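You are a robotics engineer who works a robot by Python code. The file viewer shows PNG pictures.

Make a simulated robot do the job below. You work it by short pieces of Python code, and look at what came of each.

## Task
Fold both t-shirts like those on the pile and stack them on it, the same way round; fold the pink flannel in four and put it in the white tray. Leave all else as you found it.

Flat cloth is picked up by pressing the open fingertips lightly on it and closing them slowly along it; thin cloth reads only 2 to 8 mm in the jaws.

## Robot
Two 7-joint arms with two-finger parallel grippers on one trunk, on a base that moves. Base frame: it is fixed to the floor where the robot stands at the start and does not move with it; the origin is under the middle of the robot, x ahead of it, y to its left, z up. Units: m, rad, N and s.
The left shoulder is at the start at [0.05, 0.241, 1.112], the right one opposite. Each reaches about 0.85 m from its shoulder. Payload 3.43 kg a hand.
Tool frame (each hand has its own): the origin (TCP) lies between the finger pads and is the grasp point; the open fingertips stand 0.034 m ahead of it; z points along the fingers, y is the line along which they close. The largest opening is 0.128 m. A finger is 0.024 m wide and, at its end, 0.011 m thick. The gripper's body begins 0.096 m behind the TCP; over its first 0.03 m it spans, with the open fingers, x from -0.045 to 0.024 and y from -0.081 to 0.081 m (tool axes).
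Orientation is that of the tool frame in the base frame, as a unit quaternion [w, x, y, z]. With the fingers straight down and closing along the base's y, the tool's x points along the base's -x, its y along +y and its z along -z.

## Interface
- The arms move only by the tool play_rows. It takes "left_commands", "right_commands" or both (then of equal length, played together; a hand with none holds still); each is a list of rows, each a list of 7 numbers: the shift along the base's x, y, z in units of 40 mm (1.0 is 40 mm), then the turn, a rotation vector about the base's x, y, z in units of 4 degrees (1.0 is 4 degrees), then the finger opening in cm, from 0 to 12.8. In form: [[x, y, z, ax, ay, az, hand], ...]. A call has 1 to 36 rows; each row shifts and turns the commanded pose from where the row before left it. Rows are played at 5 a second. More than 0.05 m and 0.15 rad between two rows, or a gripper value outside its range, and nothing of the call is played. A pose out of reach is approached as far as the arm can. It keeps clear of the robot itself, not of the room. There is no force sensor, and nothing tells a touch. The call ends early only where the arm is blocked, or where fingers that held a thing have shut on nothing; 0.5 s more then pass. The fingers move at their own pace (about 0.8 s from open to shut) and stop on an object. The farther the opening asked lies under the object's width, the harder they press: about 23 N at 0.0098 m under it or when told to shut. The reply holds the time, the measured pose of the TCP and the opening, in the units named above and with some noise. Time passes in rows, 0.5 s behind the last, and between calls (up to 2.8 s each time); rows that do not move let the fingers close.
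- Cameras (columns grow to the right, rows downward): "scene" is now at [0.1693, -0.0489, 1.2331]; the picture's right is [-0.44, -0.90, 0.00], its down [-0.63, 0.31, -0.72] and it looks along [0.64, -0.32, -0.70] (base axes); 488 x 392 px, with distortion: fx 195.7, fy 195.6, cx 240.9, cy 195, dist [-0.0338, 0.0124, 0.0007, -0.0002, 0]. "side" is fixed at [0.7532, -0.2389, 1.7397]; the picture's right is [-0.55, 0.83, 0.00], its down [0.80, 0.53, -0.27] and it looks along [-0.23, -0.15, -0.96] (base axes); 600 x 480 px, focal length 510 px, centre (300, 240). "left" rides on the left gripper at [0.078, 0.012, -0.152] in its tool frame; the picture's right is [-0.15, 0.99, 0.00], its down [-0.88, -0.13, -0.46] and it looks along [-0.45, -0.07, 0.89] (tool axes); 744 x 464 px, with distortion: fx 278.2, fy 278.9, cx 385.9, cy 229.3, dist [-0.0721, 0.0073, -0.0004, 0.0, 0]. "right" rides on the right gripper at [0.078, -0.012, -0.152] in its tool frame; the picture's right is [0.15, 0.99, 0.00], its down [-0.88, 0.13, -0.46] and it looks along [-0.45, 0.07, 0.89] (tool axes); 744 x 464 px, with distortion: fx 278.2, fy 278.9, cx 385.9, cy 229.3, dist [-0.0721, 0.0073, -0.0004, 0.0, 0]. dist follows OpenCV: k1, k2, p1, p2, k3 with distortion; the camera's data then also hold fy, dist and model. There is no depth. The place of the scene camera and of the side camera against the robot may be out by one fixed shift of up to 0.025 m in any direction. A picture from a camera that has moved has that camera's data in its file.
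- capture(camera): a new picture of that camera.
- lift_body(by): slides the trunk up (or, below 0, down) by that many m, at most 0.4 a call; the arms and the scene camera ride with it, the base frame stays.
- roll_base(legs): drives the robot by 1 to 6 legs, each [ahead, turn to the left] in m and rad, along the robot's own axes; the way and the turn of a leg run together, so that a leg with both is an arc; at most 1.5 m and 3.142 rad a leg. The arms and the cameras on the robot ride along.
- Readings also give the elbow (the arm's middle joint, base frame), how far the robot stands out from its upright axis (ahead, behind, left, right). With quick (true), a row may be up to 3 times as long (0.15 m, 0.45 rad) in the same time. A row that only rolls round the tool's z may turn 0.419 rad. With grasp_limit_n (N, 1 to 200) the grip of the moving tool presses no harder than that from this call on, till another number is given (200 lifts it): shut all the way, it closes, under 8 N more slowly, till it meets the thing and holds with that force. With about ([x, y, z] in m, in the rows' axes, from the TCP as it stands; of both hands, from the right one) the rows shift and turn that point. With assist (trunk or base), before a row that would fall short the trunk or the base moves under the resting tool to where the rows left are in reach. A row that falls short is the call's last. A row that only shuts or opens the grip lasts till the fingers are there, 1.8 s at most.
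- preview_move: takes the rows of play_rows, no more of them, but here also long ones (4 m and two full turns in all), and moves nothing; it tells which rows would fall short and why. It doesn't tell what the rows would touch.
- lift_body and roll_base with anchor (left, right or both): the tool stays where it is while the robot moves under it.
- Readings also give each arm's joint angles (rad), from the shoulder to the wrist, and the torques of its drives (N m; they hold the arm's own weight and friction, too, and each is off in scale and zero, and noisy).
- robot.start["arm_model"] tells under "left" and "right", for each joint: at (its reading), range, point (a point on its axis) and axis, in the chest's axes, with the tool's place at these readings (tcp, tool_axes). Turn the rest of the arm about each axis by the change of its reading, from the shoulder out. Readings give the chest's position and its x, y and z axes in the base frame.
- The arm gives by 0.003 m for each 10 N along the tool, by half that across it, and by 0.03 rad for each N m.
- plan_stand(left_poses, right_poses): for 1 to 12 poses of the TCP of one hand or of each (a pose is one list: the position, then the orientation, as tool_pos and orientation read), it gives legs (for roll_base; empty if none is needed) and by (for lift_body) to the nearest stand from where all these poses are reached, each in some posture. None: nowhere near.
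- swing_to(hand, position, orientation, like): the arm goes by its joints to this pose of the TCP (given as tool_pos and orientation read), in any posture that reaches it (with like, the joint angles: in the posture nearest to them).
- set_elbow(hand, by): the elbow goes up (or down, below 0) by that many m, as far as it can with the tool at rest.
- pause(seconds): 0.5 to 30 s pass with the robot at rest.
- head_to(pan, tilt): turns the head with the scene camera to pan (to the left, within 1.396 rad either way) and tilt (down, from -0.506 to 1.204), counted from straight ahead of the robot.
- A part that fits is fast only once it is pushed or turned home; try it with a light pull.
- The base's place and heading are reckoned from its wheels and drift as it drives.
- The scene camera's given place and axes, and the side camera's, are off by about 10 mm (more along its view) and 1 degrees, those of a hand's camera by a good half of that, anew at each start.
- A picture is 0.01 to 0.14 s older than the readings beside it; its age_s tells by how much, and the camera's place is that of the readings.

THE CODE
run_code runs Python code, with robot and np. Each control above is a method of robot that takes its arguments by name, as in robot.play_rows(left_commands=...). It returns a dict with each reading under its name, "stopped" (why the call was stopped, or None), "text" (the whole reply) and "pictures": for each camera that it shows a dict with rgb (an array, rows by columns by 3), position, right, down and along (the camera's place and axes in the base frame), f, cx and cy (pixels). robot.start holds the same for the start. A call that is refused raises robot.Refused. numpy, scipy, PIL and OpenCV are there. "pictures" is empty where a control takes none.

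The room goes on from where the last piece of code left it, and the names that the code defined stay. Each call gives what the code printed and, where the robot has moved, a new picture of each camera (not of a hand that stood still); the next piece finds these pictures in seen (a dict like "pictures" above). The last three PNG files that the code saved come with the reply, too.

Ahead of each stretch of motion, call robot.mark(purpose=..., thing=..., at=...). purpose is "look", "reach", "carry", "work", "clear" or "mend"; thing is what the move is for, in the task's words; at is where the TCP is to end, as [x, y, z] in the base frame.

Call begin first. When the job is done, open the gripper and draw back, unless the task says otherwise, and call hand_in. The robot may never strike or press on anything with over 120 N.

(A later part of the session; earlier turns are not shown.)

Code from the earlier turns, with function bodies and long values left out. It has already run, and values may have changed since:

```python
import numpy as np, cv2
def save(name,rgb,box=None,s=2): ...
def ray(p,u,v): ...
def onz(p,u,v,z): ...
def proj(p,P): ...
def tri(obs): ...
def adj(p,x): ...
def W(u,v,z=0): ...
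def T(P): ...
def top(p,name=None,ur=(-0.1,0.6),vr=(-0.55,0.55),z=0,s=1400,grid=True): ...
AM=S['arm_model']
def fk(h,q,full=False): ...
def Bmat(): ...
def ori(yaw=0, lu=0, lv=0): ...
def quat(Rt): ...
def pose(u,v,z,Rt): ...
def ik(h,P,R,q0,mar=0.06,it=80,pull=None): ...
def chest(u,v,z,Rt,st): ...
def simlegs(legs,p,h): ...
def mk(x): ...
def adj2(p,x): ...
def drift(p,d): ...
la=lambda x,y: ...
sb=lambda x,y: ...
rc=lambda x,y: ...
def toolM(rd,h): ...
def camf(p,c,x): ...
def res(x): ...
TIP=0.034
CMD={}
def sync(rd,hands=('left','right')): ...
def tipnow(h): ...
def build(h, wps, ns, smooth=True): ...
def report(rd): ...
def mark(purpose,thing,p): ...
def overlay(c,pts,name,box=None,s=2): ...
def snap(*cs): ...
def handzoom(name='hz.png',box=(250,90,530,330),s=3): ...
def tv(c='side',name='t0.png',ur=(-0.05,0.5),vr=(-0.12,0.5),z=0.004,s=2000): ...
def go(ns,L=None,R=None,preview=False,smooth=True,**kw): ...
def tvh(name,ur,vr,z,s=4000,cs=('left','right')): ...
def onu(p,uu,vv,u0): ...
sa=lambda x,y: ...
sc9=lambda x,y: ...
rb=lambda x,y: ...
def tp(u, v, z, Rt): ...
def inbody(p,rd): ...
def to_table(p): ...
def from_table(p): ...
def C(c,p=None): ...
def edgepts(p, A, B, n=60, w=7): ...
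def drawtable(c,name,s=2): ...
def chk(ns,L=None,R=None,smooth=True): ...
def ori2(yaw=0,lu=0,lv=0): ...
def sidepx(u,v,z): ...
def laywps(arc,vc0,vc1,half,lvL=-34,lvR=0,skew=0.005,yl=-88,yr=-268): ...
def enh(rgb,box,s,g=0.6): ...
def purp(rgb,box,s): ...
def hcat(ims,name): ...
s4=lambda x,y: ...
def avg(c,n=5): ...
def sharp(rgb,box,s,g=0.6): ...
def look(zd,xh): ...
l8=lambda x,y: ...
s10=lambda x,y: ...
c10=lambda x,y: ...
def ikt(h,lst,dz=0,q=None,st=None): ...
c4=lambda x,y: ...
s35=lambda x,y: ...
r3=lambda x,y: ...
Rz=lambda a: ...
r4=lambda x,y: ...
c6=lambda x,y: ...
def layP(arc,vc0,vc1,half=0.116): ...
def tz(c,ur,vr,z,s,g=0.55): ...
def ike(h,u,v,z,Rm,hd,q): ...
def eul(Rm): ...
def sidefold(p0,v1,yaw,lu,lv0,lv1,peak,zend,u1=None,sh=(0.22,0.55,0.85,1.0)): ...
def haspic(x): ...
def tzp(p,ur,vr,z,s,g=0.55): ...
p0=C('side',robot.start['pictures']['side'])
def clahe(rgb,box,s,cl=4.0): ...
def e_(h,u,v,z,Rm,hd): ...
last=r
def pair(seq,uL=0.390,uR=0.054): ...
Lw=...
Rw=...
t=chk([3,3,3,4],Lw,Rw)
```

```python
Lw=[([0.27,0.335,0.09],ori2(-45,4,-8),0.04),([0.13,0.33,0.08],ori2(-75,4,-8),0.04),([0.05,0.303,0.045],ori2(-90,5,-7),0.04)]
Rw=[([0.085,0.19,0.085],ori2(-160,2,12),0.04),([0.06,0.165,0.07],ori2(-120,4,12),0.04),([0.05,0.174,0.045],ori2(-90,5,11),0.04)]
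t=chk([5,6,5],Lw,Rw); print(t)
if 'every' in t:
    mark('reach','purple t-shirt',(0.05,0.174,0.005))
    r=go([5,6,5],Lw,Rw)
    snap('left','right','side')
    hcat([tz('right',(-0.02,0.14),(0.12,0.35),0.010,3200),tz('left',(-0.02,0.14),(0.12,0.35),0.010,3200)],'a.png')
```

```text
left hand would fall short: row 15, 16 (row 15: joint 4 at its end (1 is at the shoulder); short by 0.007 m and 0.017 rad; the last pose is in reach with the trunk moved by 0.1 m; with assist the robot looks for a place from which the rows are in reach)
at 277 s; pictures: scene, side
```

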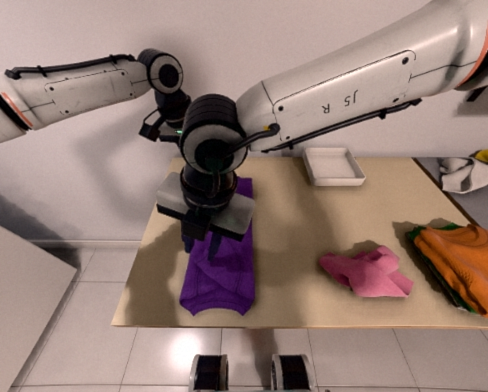

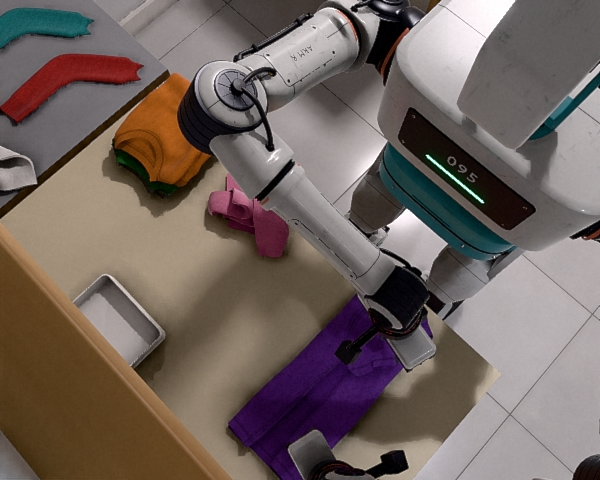

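```python
print(AM['left']['range'])
b=T(last['chest position']); zc0=last['chest position'][2]
qR=np.array(last['right_joint angles']); qL=np.array(last['left_joint angles']); qL[6]=0; qR[6]=0
def ike2(h,u,v,z,Rm,hd,dz,q):
    p=np.array([u,v,z])-TIP*Rm[:,2]; P,R=chest(*p,Rm,(b[0],b[1],hd,zc0+dz)); q,e=ik(h,P,R,q,mar=0.04); return round(float(e),3),q.round(2)
for hd,dz in ((0,0),(0,0.05),(0,0.1),(7,0)):
    print(hd,dz)
    for lv in (-7,0,4):
        print('  L',lv,ike2('left',0.05,0.303,0.005,ori2(-90,6,lv),hd,dz,qL),ike2('left',0.05,0.303,0.045,ori2(-90,0,lv),hd,dz,qL)[0])
    print('  Lfar',[ike2('left',0.372,0.303,0.03,ori2(-90,lu,-7),hd,dz,qL)[0] for lu in (-15,-10,-5,0,5)],'Rfar',[ike2('right',0.372,0.174,0.03,ori2(-90,lu,11),hd,dz,qR)[0] for lu in (-15,-10,-5,0,5)])
for lvl,lvr in ((0,18),(3,21),(-3,15)):
    Lw=[([0.27,0.335,0.09],ori2(-45,4,-8),0.04),([0.13,0.33,0.08],ori2(-75,0,-5),0.04),([0.05,0.303,0.035],ori2(-90,2,lvl),0.04),([0.05,0.303,0.005],ori2(-90,6,lvl),0.04)]
    Rw=[([0.085,0.19,0.085],ori2(-160,2,14),0.04),([0.06,0.165,0.07],ori2(-120,4,lvr),0.04),([0.05,0.174,0.035],ori2(-90,5,lvr),0.04),([0.05,0.174,0.005],ori2(-90,6,lvr),0.04)]
    print(lvl,lvr,chk([5,6,5,3],Lw,Rw))
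```

```text
[[-1.15192, 2.96706], [-0.40143, 2.56563], [-2.56563, 2.56563], [0.03491, 2.51327], [-2.86234, 2.86234], [-2.00713, 2.00713], [-3.00197, 3.00197]]
0 0
  L -7 (0.02, array([ 1.54,  0.86, -1.85,  2.47,  1.24, -1.29,  0.07])) 0.005
  L 0 (0.01, array([ 1.59,  0.71, -1.88,  2.47,  1.26, -1.41,  0.23])) 0.0
  L 4 (0.003, array([ 1.61,  0.63, -1.89,  2.47,  1.27, -1.46,  0.31])) 0.0
  Lfar [0.005, 0.0, 0.0, 0.0, 0.0] Rfar [0.032, 0.011, 0.0, 0.0, 0.0]
0 0.05
  L -7 (0.004, array([ 1.43,  0.86, -1.97,  2.47,  0.99, -1.23,  0.14])) 0.0
  L 0 (0.0, array([ 1.48,  0.7 , -2.  ,  2.45,  1.04, -1.35,  0.27])) 0.0
  L 4 (0.0, array([ 1.49,  0.61, -2.  ,  2.42,  1.08, -1.41,  0.33])) 0.0
  Lfar [0.01, 0.0, 0.0, 0.0, 0.0] Rfar [0.037, 0.016, 0.0, 0.0, 0.0]
0 0.1
  L -7 (0.0, array([ 1.32,  0.83, -2.05,  2.39,  0.82, -1.17,  0.16])) 0.0
  L 0 (0.0, array([ 1.36,  0.68, -2.07,  2.36,  0.88, -1.29,  0.27])) 0.0
  L 4 (0.0, array([ 1.38,  0.59, -2.09,  2.33,  0.93, -1.35,  0.33])) 0.0
  Lfar [0.018, 0.0, 0.0, 0.0, 0.0] Rfar [0.045, 0.024, 0.006, 0.0, 0.0]
7 0
  L -7 (0.0, array([ 1.56,  0.75, -1.84,  2.46,  1.23, -1.28,  0.05])) 0.0
  L 0 (0.0, array([ 1.6 ,  0.6 , -1.86,  2.42,  1.27, -1.39,  0.16])) 0.0
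  L 4 (0.0, array([ 1.61,  0.52, -1.87,  2.39,  1.3 , -1.44,  0.22])) 0.0
  Lfar [0.03, 0.011, 0.0, 0.0, 0.0] Rfar [0.004, 0.0, 0.0, 0.0, 0.0]
0 18 every row is in reach
3 21 every row is in reach
-3 15 left hand would fall short: row 18 (row 18: joint 4 at its end (1 is at the shoulder); short by 0.005 m and 0.017 rad; the last pose is in reach with the trunk moved by 0.05 m; with assist the robot looks for a place from which the rows are in reach)
at 277 s; pictures: scene, side
```

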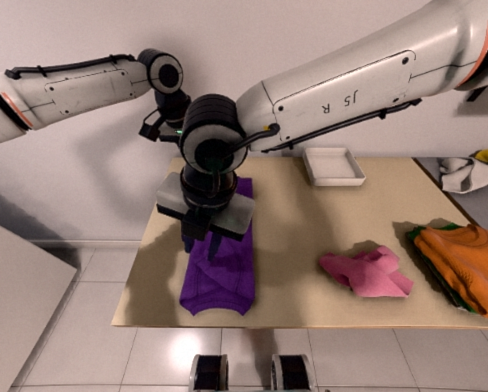

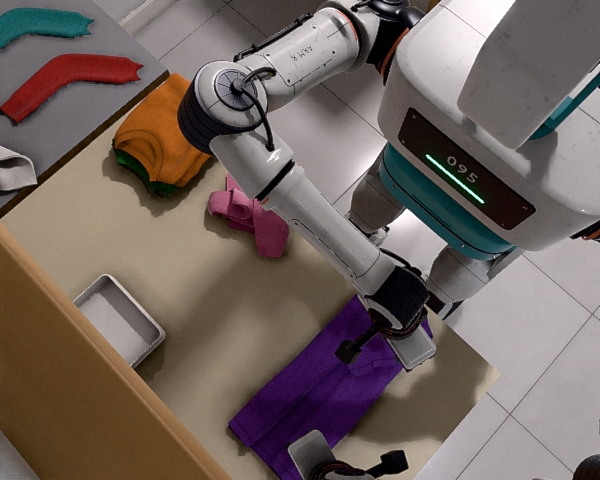

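```python
ok=None
for lvl,lvr in ((0.5,13),(0.5,15),(0.5,18)):
    Lw=[([0.27,0.335,0.09],ori2(-45,4,-8),0.04),([0.13,0.33,0.08],ori2(-75,0,-5),0.04),([0.052,0.303,0.04],ori2(-90,2,lvl),0.04),([0.05,0.303,0.005],ori2(-90,6,lvl),0.04)]
    Rw=[([0.085,0.19,0.085],ori2(-160,2,14),0.04),([0.06,0.165,0.07],ori2(-120,4,lvr),0.04),([0.052,0.174,0.04],ori2(-90,5,lvr),0.04),([0.05,0.174,0.005],ori2(-90,6,lvr),0.04)]
    t=chk([5,6,5,3],Lw,Rw); print(lvl,lvr,t)
    if 'every' in t: ok=(lvl,lvr); break
if ok:
    mark('reach','purple t-shirt',(0.05,0.174,0.005))
    r=go([5,6,5],Lw[:3],Rw[:3])
    snap('left','right','side')
    hcat([tz('right',(-0.02,0.14),(0.12,0.35),0.010,3200),tz('left',(-0.02,0.14),(0.12,0.35),0.010,3200)],'a.png')
```

```text
0.5 13 every row is in reach
left tip [0.0518 0.302  0.0401] err [-0.3 -0.9  0.1] rot 0.2 w 0.0406 q [ 1.63  0.74 -1.74  2.47  1.45 -1.47  0.16] tq [ 6.   1.2  4.1  0.2  0.1 -0.1  0. ] elb [0.07 0.6  0.35]
right tip [0.0517 0.1737 0.0399] err [-0.3 -0.3 -0.1] rot 0.2 w 0.0381 q [ 1.94  0.25 -2.    2.32 -1.72  0.93  0.51] tq [ 8.9  0.8  4.2 -1.2 -0.4 -0.3 -0.1] elb [ 0.12 -0.14  0.44]
t 280.6 stopped None
at 281 s; pictures: scene, right, left, side, a.png
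```

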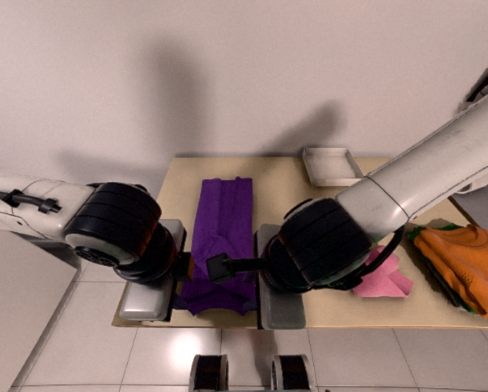

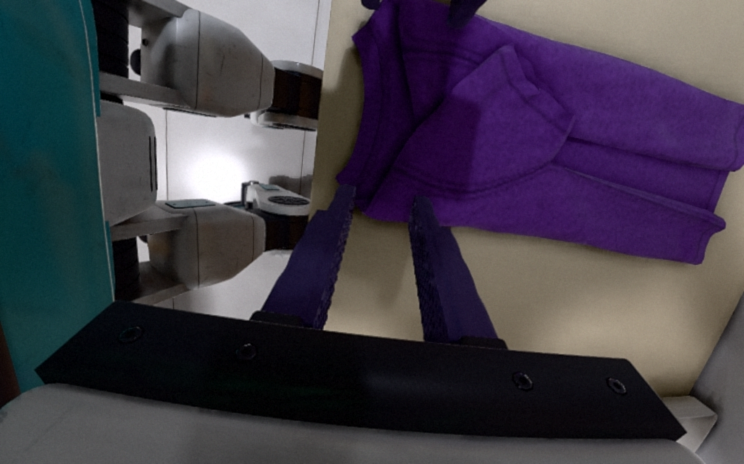

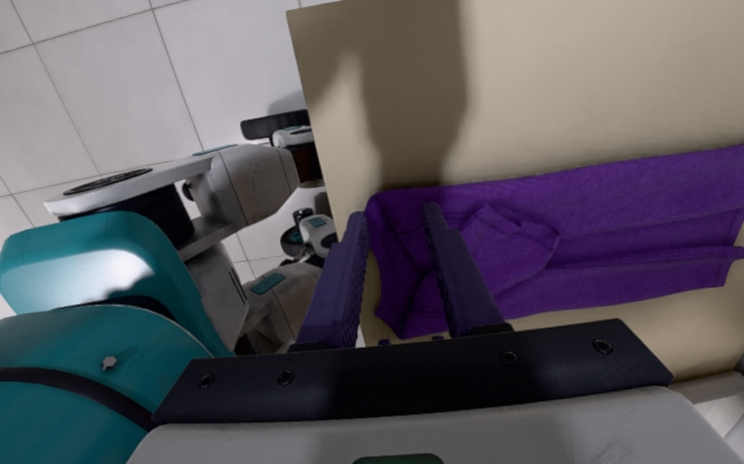

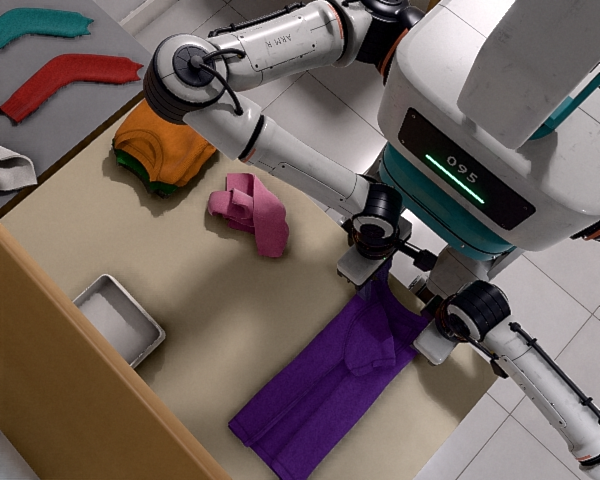

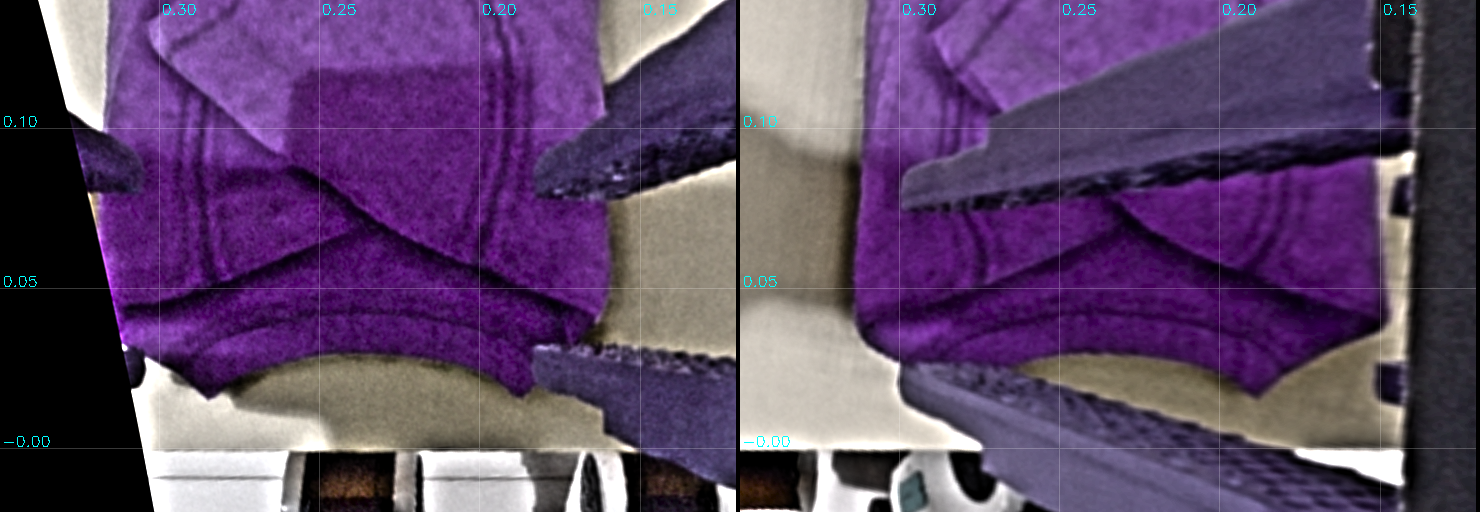

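```python
ok=None
for lvl,lvr,lu in ((2,14,6),(4,15,5),(6,17,5)):
    Lw=[([0.045,0.303,0.016],ori2(-90,lu,lvl),0.042),([0.045,0.303,0.0042],None,0.042),([0.062,0.303,0.0045],ori2(-90,3,lvl),0.008),(None,None,0.0)]
    Rw=[([0.043,0.172,0.016],ori2(-90,6,lvr),0.042),([0.043,0.172,0.0052],None,0.042),([0.060,0.172,0.0055],ori2(-90,3,lvr),0.008),(None,None,0.0)]
    t=chk([3,3,7,2],Lw,Rw,smooth=False); print(lvl,lvr,t)
    if 'every' in t: ok=(lvl,lvr); break
if ok:
    r=go([3,3,7,2],Lw,Rw,smooth=False)
    avg('left',3);avg('right',3)
    hcat([sharp(seen['left']['rgb'],(320,150,470,270),5),sharp(seen['right']['rgb'],(310,130,460,250),5)],'a.png')
```

```text
2 14 every row is in reach
time_s: 284.2
left_tool_pos: [0.58, -0.0937, 0.8185]
left_orientation: [0.01, 0.773, 0.633, 0.029]
left_width: 0.0077
left_joint angles: [1.562, 0.703, -1.813, 2.426, 1.33, -1.452, 0.166]
left_joint torques: [5.68, 0.82, 3.15, 0.31, -0.32, -0.3, 0.01]
left_elbow: [0.652, 0.185, 1.105]
right_tool_pos: [0.5524, -0.227, 0.8188]
right_orientation: [-0.057, 0.764, 0.633, 0.113]
right_width: 0.0084
right_joint angles: [1.874, 0.269, -2.073, 2.274, -1.792, 0.862, 0.473]
right_joint torques: [8.45, -0.51, 3.85, -0.44, -0.21, -0.01, -0.11]
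right_elbow: [0.556, -0.543, 1.193]
left joints allow a turn about the tool's z of: [3.142, -2.967]
right joints allow a turn about the tool's z of: [2.618, -3.84]
trunk travel left (down, up): [-0.283, 0.118]
robot x, y, heading: [0.2774, -0.1748, -0.19]
stands out: [0.4, 0.28, 0.49, 0.38]
chest position: [0.2774, -0.1772, 1.1115]
chest axes: [[0.982, -0.1888, 0.0004], [0.1888, 0.982, 0.0001], [-0.0004, 0.0, 1.0]]
head pan, tilt: [-0.002, 0.852]
stopped in row 13 (right hand): the held thing left the tool; the commanded pose is now the measured one
left tip [0.0605 0.3018 0.0081] err [-1.5 -1.1  3.6] rot 0.2 w 0.0077 q [ 1.56  0.7  -1.81  2.43  1.33 -1.45  0.17] tq [ 5.7  0.8  3.2  0.3 -0.3 -0.3  0. ] elb [0.08 0.59 0.33]
right tip [0.0594 0.1729 0.0094] err [-0.7  0.8  3.9] rot 0.3 w 0.0084 q [ 1.87  0.27 -2.07  2.27 -1.79  0.86  0.47] tq [ 8.4 -0.5  3.8 -0.4 -0.2 -0.  -0.1] elb [ 0.12 -0.14  0.42]
t 284.2 stopped stopped in row 13 (right hand): the held thing left the tool; the commanded pose is now the measured one
RESYNC
at 284 s; pictures: scene, right, left, side, a.png
```

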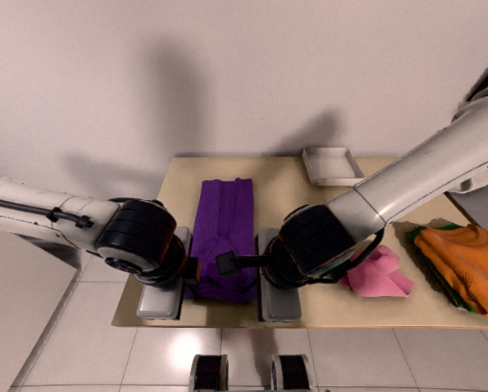

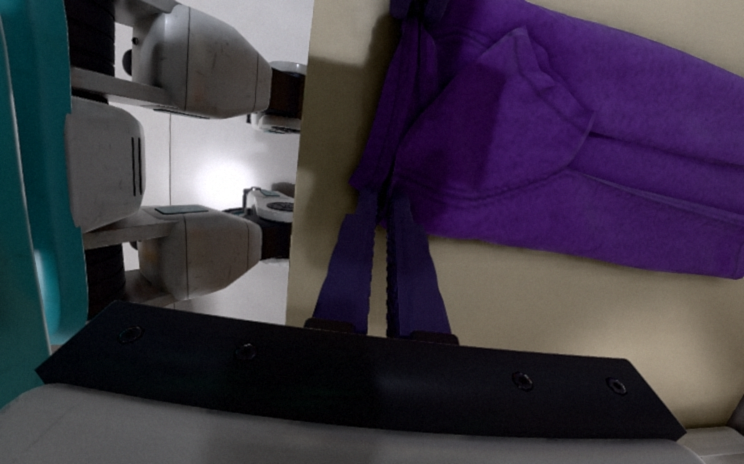

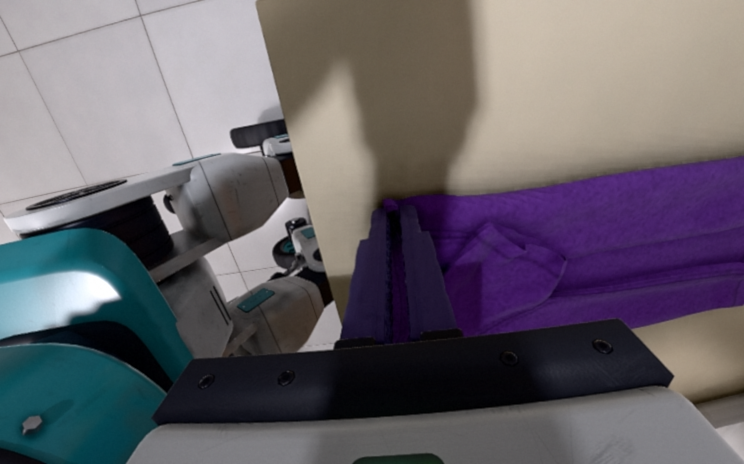

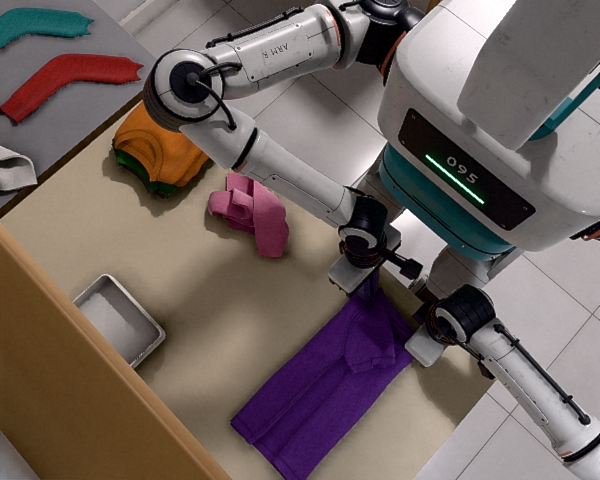

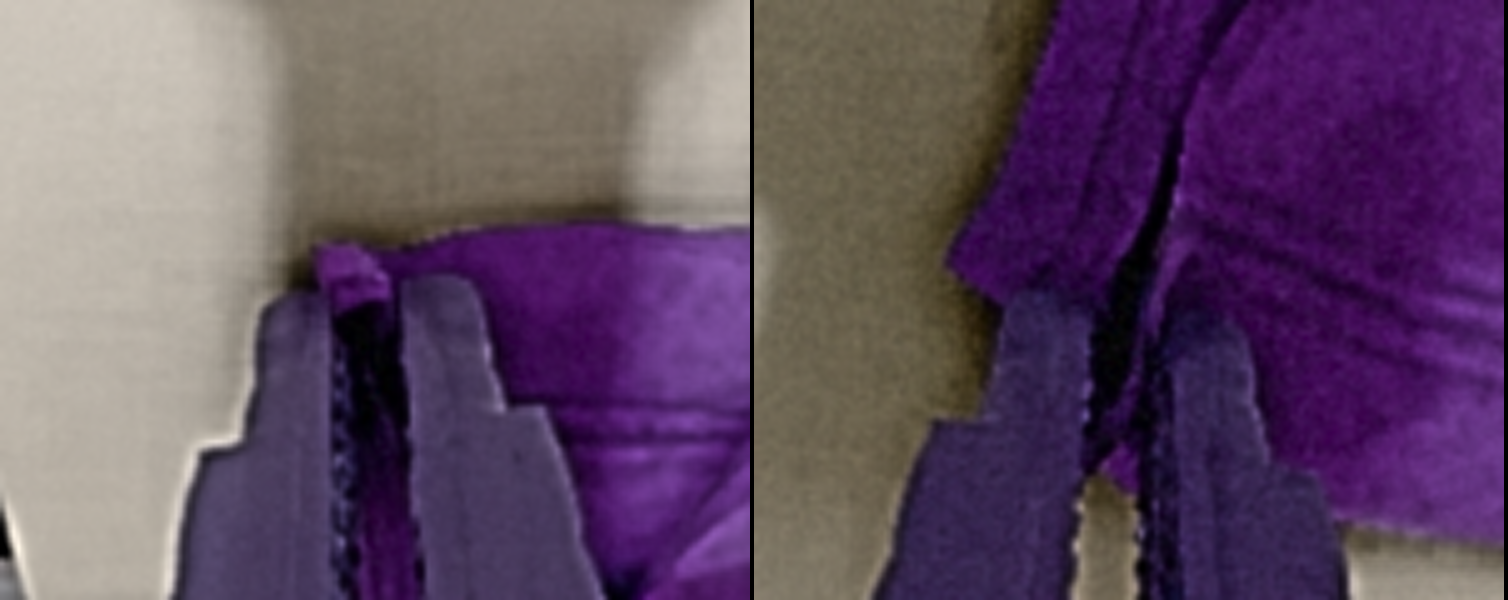

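```python
print(CMD['left']['g'],CMD['right']['g'],tipnow('left')[0],tipnow('right')[0])
Lw=[([0.061,0.303,0.0065],None,0.0)]; Rw=[([0.060,0.172,0.0075],None,0.0)]
CMD['left']['g']=0.004; CMD['right']['g']=0.004
r=go([4],Lw,Rw,smooth=False)
avg('left',3);avg('right',3)
hcat([sharp(seen['left']['rgb'],(320,150,470,270),5),sharp(seen['right']['rgb'],(310,130,460,250),5)],'a.png')
```

```text
0.0 0.0 [0.06046018 0.30182515 0.00806711] [0.0594051  0.1729494  0.00939185]
left tip [0.0611 0.3023 0.0077] err [-0.  -0.6  1.2] rot 0.3 w 0.005 q [ 1.56  0.71 -1.82  2.43  1.32 -1.45  0.16] tq [ 5.6  1.5  2.4  0.9 -0.1 -0.6  0. ] elb [0.07 0.59 0.33]
right tip [0.0597 0.1726 0.009 ] err [-0.4  0.5  1.5] rot 0.4 w 0.0043 q [ 1.87  0.27 -2.08  2.28 -1.8   0.86  0.48] tq [ 8.3  0.1  2.8 -0.5  0.   0.3 -0.1] elb [ 0.12 -0.15  0.42]
t 285.7 stopped None
at 286 s; pictures: scene, right, side, a.png
```

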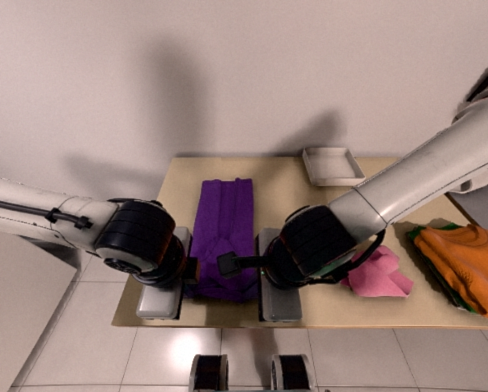

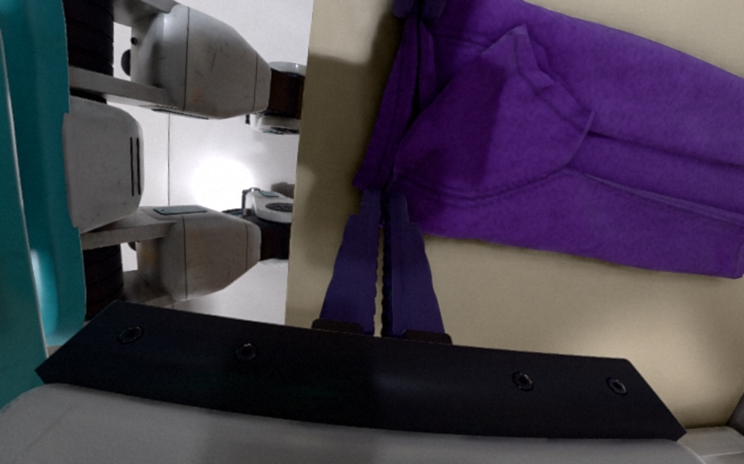

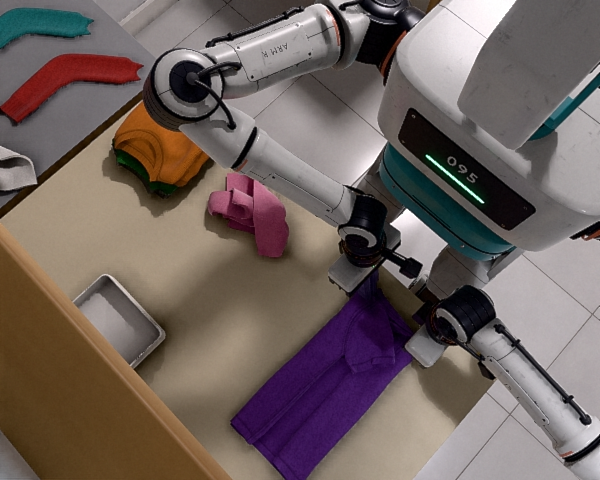

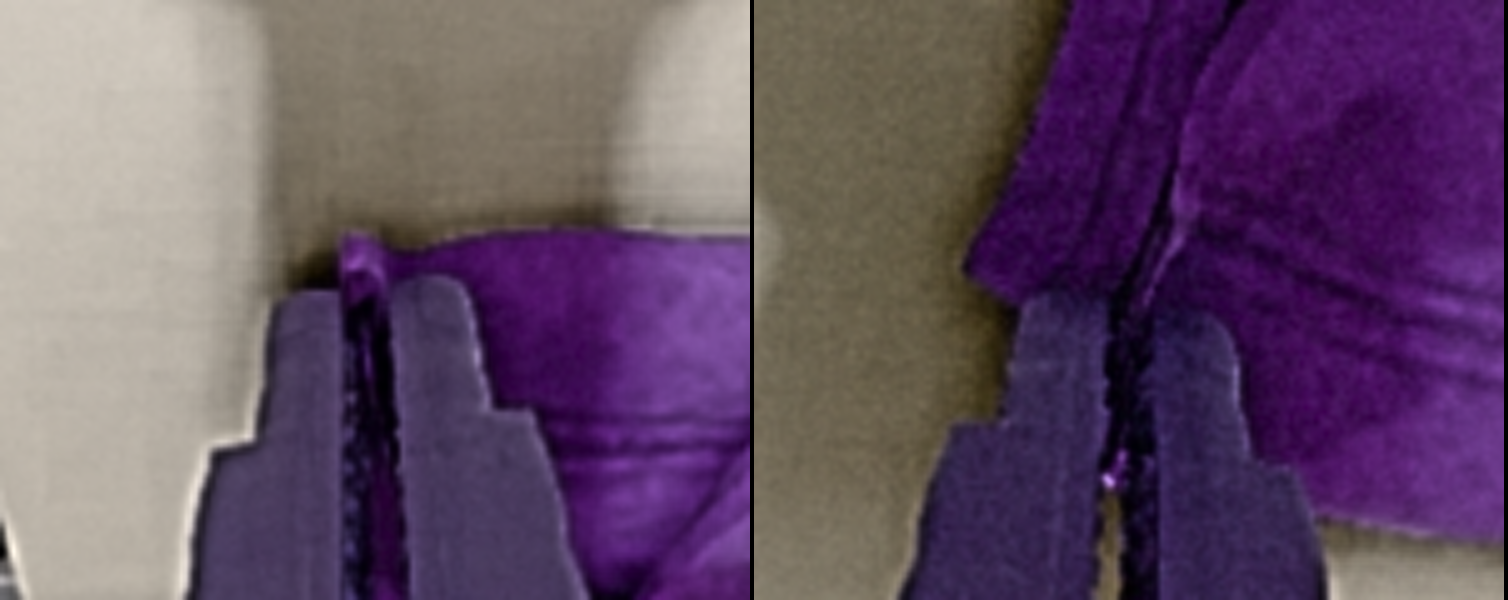

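```python
arc=[(0.085,0.055,2,1,14),(0.14,0.108,0,-2,13),(0.215,0.128,-3,-5,13),(0.29,0.108,-4,-6,13),(0.345,0.064,-4,-6,13),(0.368,0.034,-3,-6,13)]
Lw=[([u,0.3035,z],ori2(-90,lu,a)) for u,z,lu,a,b_ in arc]; Rw=[([u,0.1705,z],ori2(-90,lu,b_)) for u,z,lu,a,b_ in arc]
t=chk([3,4,3,3,4,3],Lw,Rw); print(t)
if 'every' in t:
    mark('work','purple t-shirt',(0.368,0.17,0.034))
    r=go([3,4,3,3,4,3],Lw,Rw)
    snap('left','right','side','scene')
    hcat([tz('right',(0.18,0.46),(0.1,0.36),0.015,2000),tz('left',(0.18,0.46),(0.1,0.36),0.015,2000),tz('scene',(0.18,0.46),(0.1,0.36),0.015,2000)],'a.png')
```

```text
every row is in reach
left tip [0.3685 0.3036 0.0331] err [ 0.5  0.2 -0.9] rot 0.3 w 0.0047 q [ 1.55  0.34 -1.65  0.95  1.72 -1.47 -0.98] tq [11.7  1.1  4.  -0.2 -0.3 -0.2  0.1] elb [0.13 0.49 0.33]
right tip [0.3683 0.1707 0.0329] err [ 0.2  0.2 -1.1] rot 0.3 w 0.004 q [ 1.6   0.01 -1.85  0.72 -1.13  1.31 -0.93] tq [16.   0.7  3.3 -1.7 -0.1 -0.  -0. ] elb [ 0.14 -0.06  0.34]
t 290.2 stopped None
at 290 s; pictures: scene, right, left, side, a.png
```

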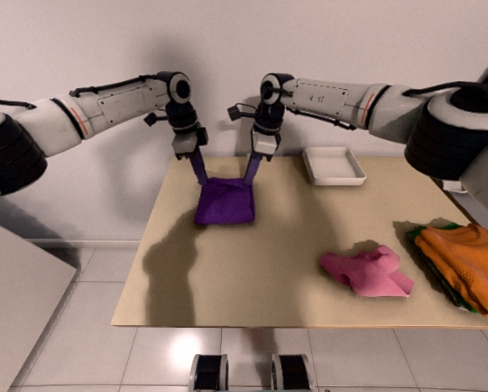

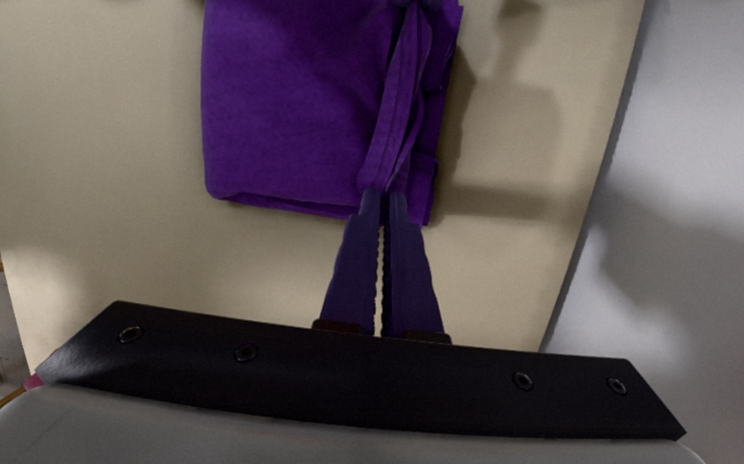

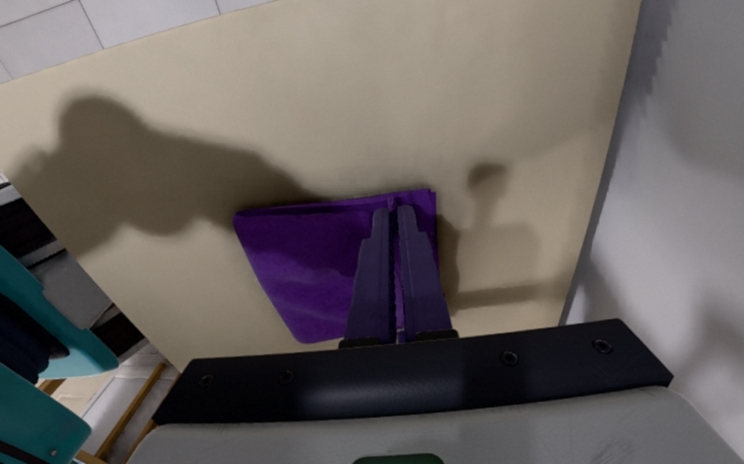

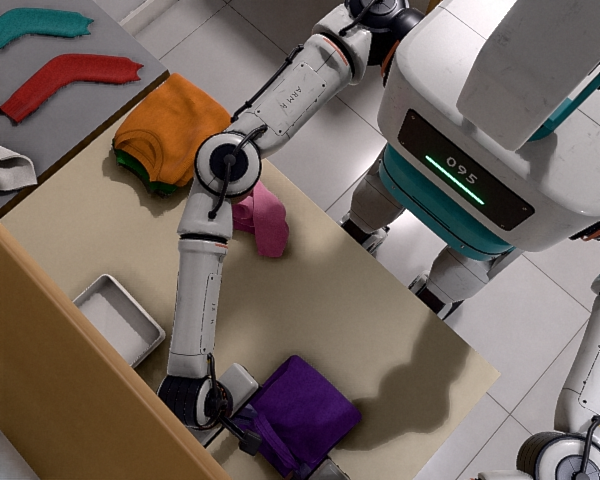

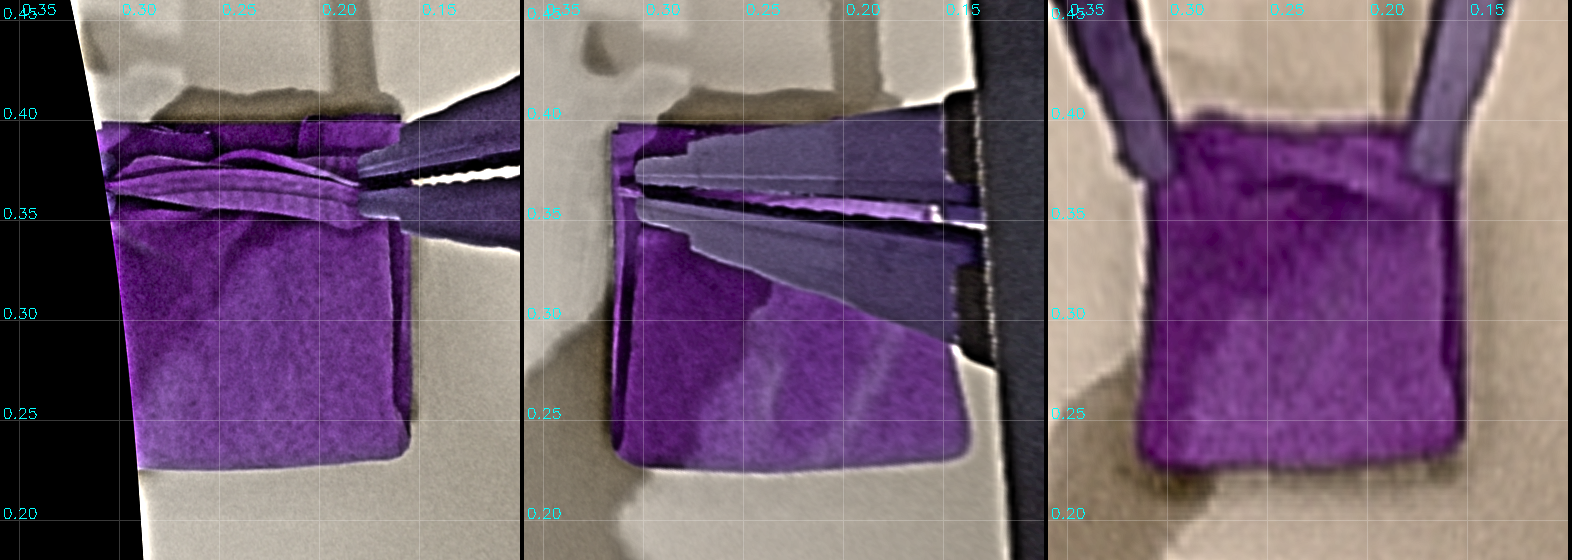

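```python
Lw=[([0.366,0.301,0.033],ori2(-90,-2,-6),0.048),([0.392,0.298,0.027],ori2(-90,5,-6),0.05),([0.44,0.296,0.025],ori2(-90,16,-6),0.05),([0.42,0.30,0.085],ori2(-90,14,-8),0.05)]
Rw=[([0.366,0.173,0.034],ori2(-90,-2,13),0.048),([0.392,0.176,0.028],ori2(-90,5,13),0.05),([0.44,0.178,0.026],ori2(-90,17,13),0.05),([0.42,0.174,0.085],ori2(-90,15,13),0.05)]
t=chk([4,3,4,4],Lw,Rw); print(t)
if 'every' in t:
    mark('clear','purple t-shirt',(0.42,0.174,0.085))
    r=go([4,3,4,4],Lw,Rw)
    snap('left','right','side','scene')
    hcat([tz('right',(0.18,0.46),(0.1,0.36),0.02,2000),tz('left',(0.18,0.46),(0.1,0.36),0.02,2000),tz('scene',(0.18,0.46),(0.1,0.36),0.02,2000)],'a.png')
```

```text
every row is in reach
left tip [0.4199 0.3005 0.0836] err [-0.3  0.3 -1.4] rot 0.4 w 0.0508 q [ 1.62  0.44 -1.63  1.17  1.56 -1.28 -0.86] tq [11.7  0.4  5.2 -1.1  0.1  0.  -0. ] elb [0.11 0.52 0.35]
right tip [0.4201 0.1737 0.0845] err [ 0.1 -0.4 -0.5] rot 0.3 w 0.0512 q [ 1.75  0.1  -1.92  0.99 -1.27  1.05 -0.76] tq [14.5 -0.6  4.8 -2.9 -0.  -0.3 -0.1] elb [ 0.14 -0.09  0.38]
t 293.7 stopped None
at 294 s; pictures: scene, right, left, side, a.png
```

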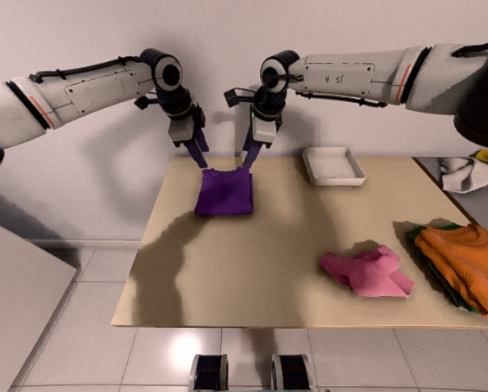

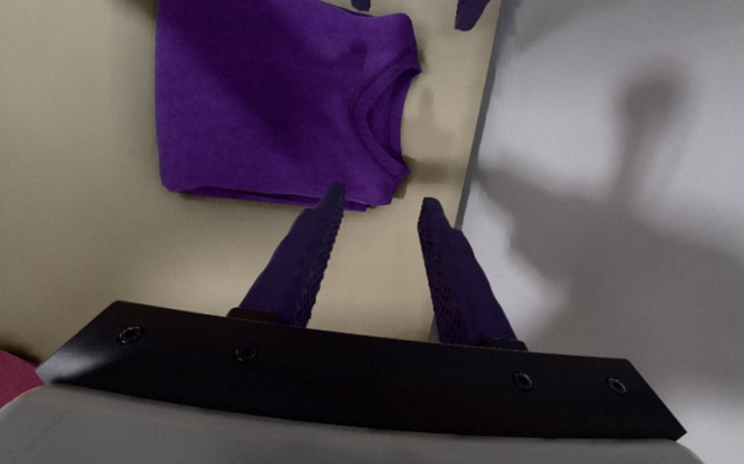

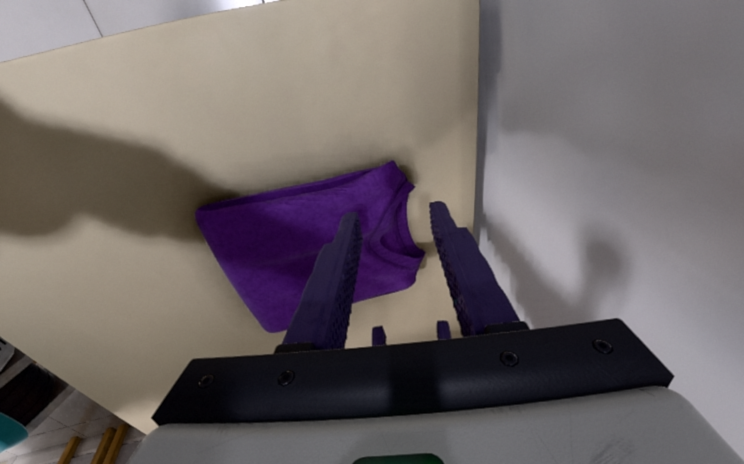

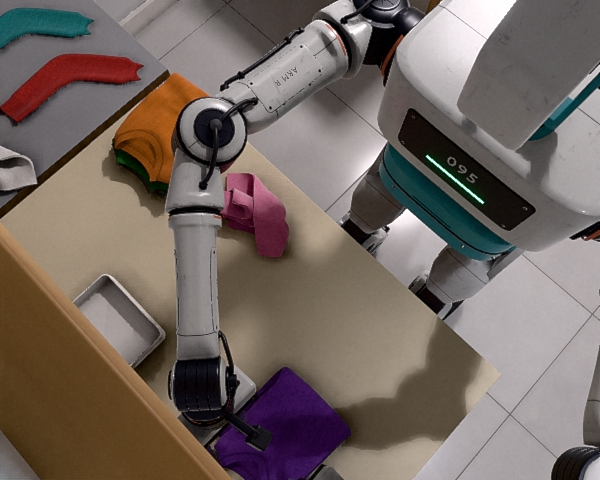

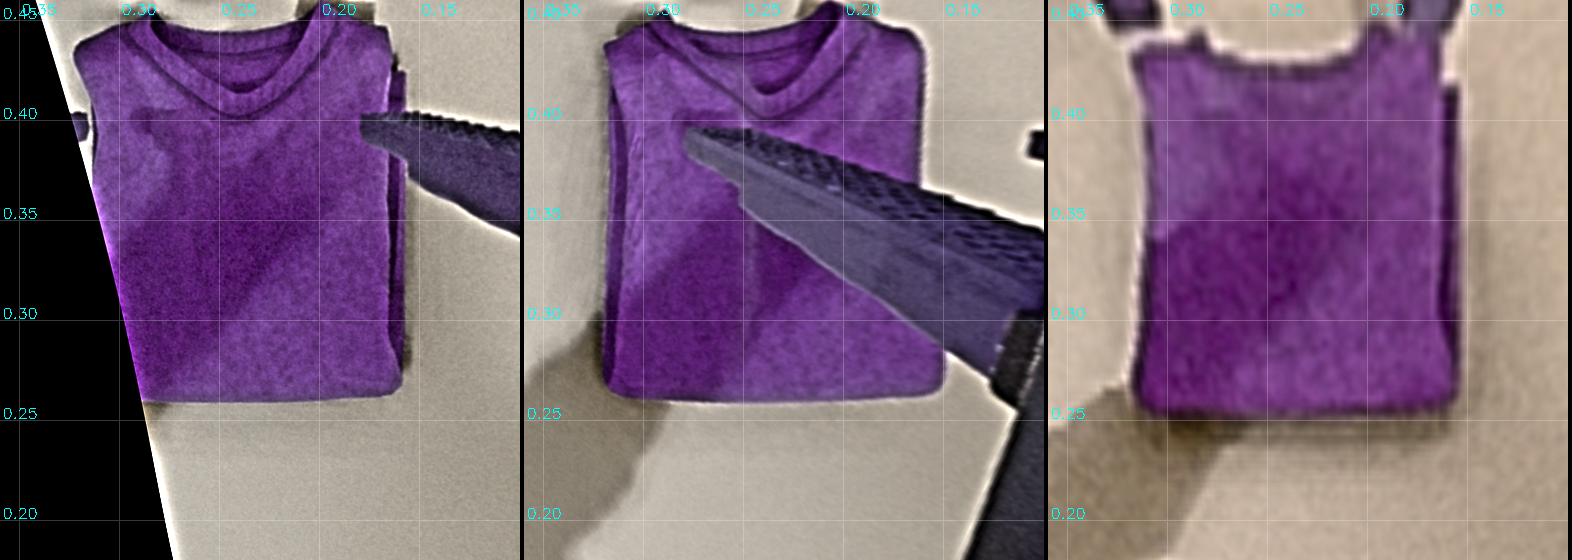

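```python
avg('side',5);avg('scene',5)
hcat([tz('side',(-0.04,0.26),(-0.45,-0.19),0.055,2400),tzp(p0,(-0.04,0.26),(-0.45,-0.19),0.03,2400)],'a.png')
qR=np.array(last['right_joint angles']); qL=np.array(last['left_joint angles'])
arc=[(0.224,0.235,22),(0.185,0.222,27),(0.138,0.197,32),(0.098,0.155,37),(0.076,0.113,41),(0.069,0.085,43)]
for hd,dz in ((-42,0),(-47,0),(-52,0)):
    print(hd,dz)
    for lvL,lvR in ((-36,0),(-36,-10),(-42,-14)):
        Lw,Rw=laywps(arc,-0.318,-0.322,0.062,lvL=lvL,lvR=lvR,yr=-88)
        a=[ike2('left',*w[0],w[1],hd,dz,qL) for w in Lw]; c=[ike2('right',*w[0],w[1],hd,dz,qR) for w in Rw]
        print('  ',lvL,lvR,[x[0] for x in a],[x[0] for x in c],a[0][1],c[0][1],c[-1][1])
```

```text
-42 0
   -36 0 [0.0, 0.0, 0.0, 0.0, 0.0, 0.0] [0.0, 0.0, 0.0, 0.0, 0.0, 0.0] [ 1.83  0.36 -1.58  1.64  1.22 -1.22  0.44] [ 1.88  0.18 -1.75  0.63 -1.18  1.38 -1.9 ] [ 1.83  1.06 -2.08  1.81 -1.47  0.52 -1.65]
   -36 -10 [0.0, 0.0, 0.0, 0.0, 0.0, 0.0] [0.0, 0.0, 0.0, 0.0, 0.0, 0.0] [ 1.83  0.36 -1.58  1.64  1.22 -1.22  0.44] [ 1.95  0.23 -1.85  0.89 -1.31  1.27 -1.66] [ 1.99  0.99 -2.28  1.96 -2.06  0.5  -0.99]
   -42 -14 [0.0, 0.0, 0.0, 0.0, 0.0, 0.0] [0.0, 0.0, 0.0, 0.0, 0.0, 0.0] [ 1.79  0.44 -1.56  1.73  1.13 -1.13  0.48] [ 1.98  0.23 -1.89  0.96 -1.36  1.24 -1.58] [ 2.01  0.96 -2.32  2.01 -2.26  0.56 -0.76]
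-47 0
   -36 0 [0.0, 0.0, 0.0, 0.0, 0.0, 0.0] [0.002, 0.0, 0.0, 0.0, 0.0, 0.0] [ 1.84  0.48 -1.58  1.73  1.21 -1.26  0.49] [ 1.83 -0.14 -1.72  0.13 -1.16  1.47 -2.13] [ 1.76  0.92 -1.99  1.72 -1.42  0.54 -1.71]
   -36 -10 [0.0, 0.0, 0.0, 0.0, 0.0, 0.0] [0.0, 0.0, 0.0, 0.0, 0.0, 0.0] [ 1.84  0.48 -1.58  1.73  1.21 -1.26  0.49] [ 1.91  0.05 -1.81  0.67 -1.28  1.29 -1.77] [ 1.92  0.85 -2.22  1.87 -2.    0.48 -1.04]
   -42 -14 [0.0, 0.0, 0.0, 0.0, 0.0, 0.0] [0.0, 0.0, 0.0, 0.0, 0.0, 0.0] [ 1.79  0.56 -1.57  1.83  1.11 -1.17  0.53] [ 1.94  0.06 -1.85  0.77 -1.33  1.25 -1.68] [ 1.95  0.82 -2.26  1.92 -2.21  0.53 -0.79]
-52 0
   -36 0 [0.0, 0.0, 0.0, 0.0, 0.0, 0.0] [0.061, 0.0, 0.0, 0.0, 0.0, 0.0] [ 1.85  0.6  -1.58  1.82  1.19 -1.3   0.54] [ 1.83 -0.18 -1.71  0.22 -1.15  1.41 -2.1 ] [ 1.69  0.79 -1.91  1.62 -1.38  0.57 -1.77]
   -36 -10 [0.0, 0.0, 0.0, 0.0, 0.0, 0.0] [0.0, 0.0, 0.0, 0.0, 0.0, 0.0] [ 1.85  0.6  -1.58  1.82  1.19 -1.3   0.54] [ 1.86 -0.22 -1.78  0.28 -1.25  1.35 -1.97] [ 1.87  0.72 -2.16  1.78 -1.91  0.46 -1.12]
   -42 -14 [0.0, 0.0, 0.0, 0.0, 0.0, 0.0] [0.0, 0.0, 0.0, 0.0, 0.0, 0.0] [ 1.8   0.68 -1.57  1.92  1.09 -1.21  0.57] [ 1.89 -0.15 -1.82  0.5  -1.3   1.28 -1.82] [ 1.9   0.69 -2.2   1.83 -2.13  0.5  -0.86]
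at 294 s; pictures: a.png
```

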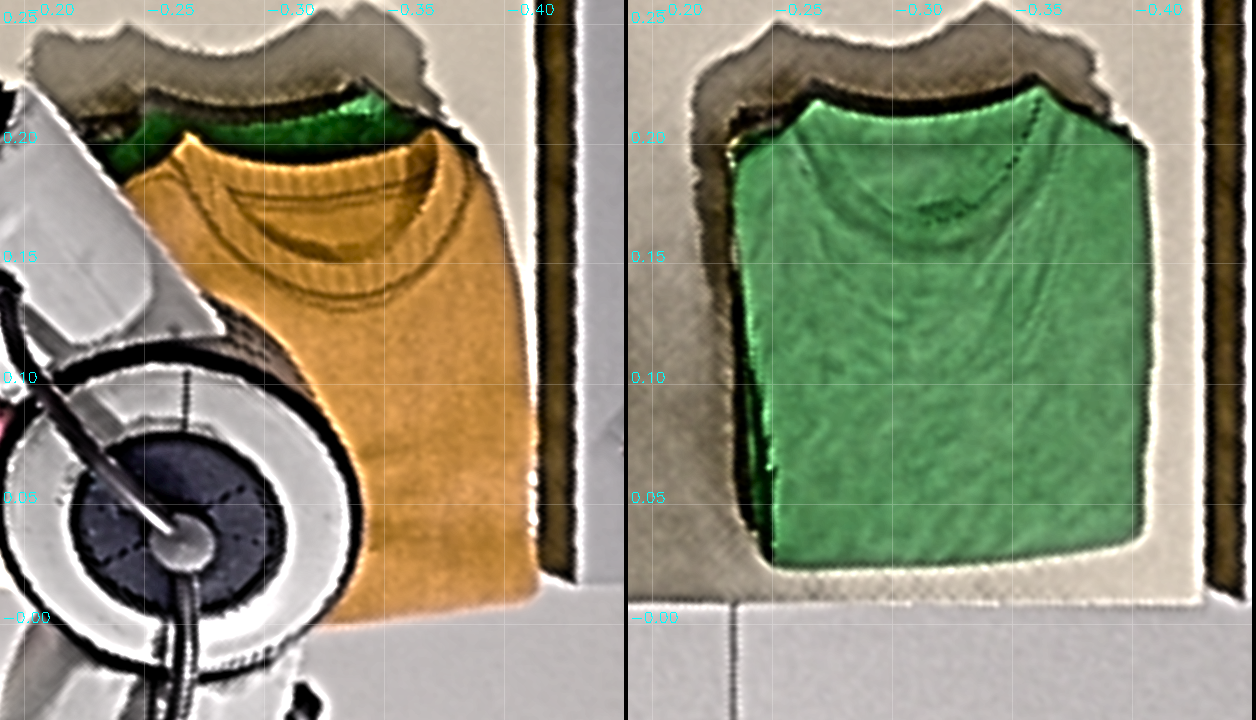

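```python
Lw=[([0.33,0.302,0.08],ori2(-90,11,-8),0.046),([0.276,0.302,0.045],ori2(-90,10,-8),0.044)]
Rw=[([0.33,0.176,0.08],ori2(-90,11,9),0.046),([0.277,0.176,0.045],ori2(-90,10,8),0.044)]
t=chk([4,4],Lw,Rw); print(t)
if 'every' in t:
    mark('reach','purple t-shirt',(0.277,0.176,0.007))
    r=go([4,4],Lw,Rw)
    snap('left','right','side')
    hcat([tz('right',(0.2,0.48),(0.12,0.35),0.012,2400),tz('left',(0.2,0.48),(0.12,0.35),0.012,2400)],'a.png')
```

```text
every row is in reach
left tip [0.2756 0.3025 0.0441] err [-0.5  0.6 -1. ] rot 0.3 w 0.045 q [ 1.58  0.73 -1.68  1.82  1.46 -1.26 -0.48] tq [ 8.9  0.6  5.8 -0.1  0.   0.1  0. ] elb [0.07 0.59 0.34]
right tip [0.2773 0.1755 0.0438] err [ 0.2 -0.7 -1.3] rot 0.4 w 0.045 q [ 1.86  0.2  -2.04  1.59 -1.42  0.99 -0.25] tq [12.6  0.   5.4 -2.8 -0.1 -0.2 -0.1] elb [ 0.13 -0.12  0.42]
t 295.7 stopped None
at 296 s; pictures: scene, right, left, side, a.png
```

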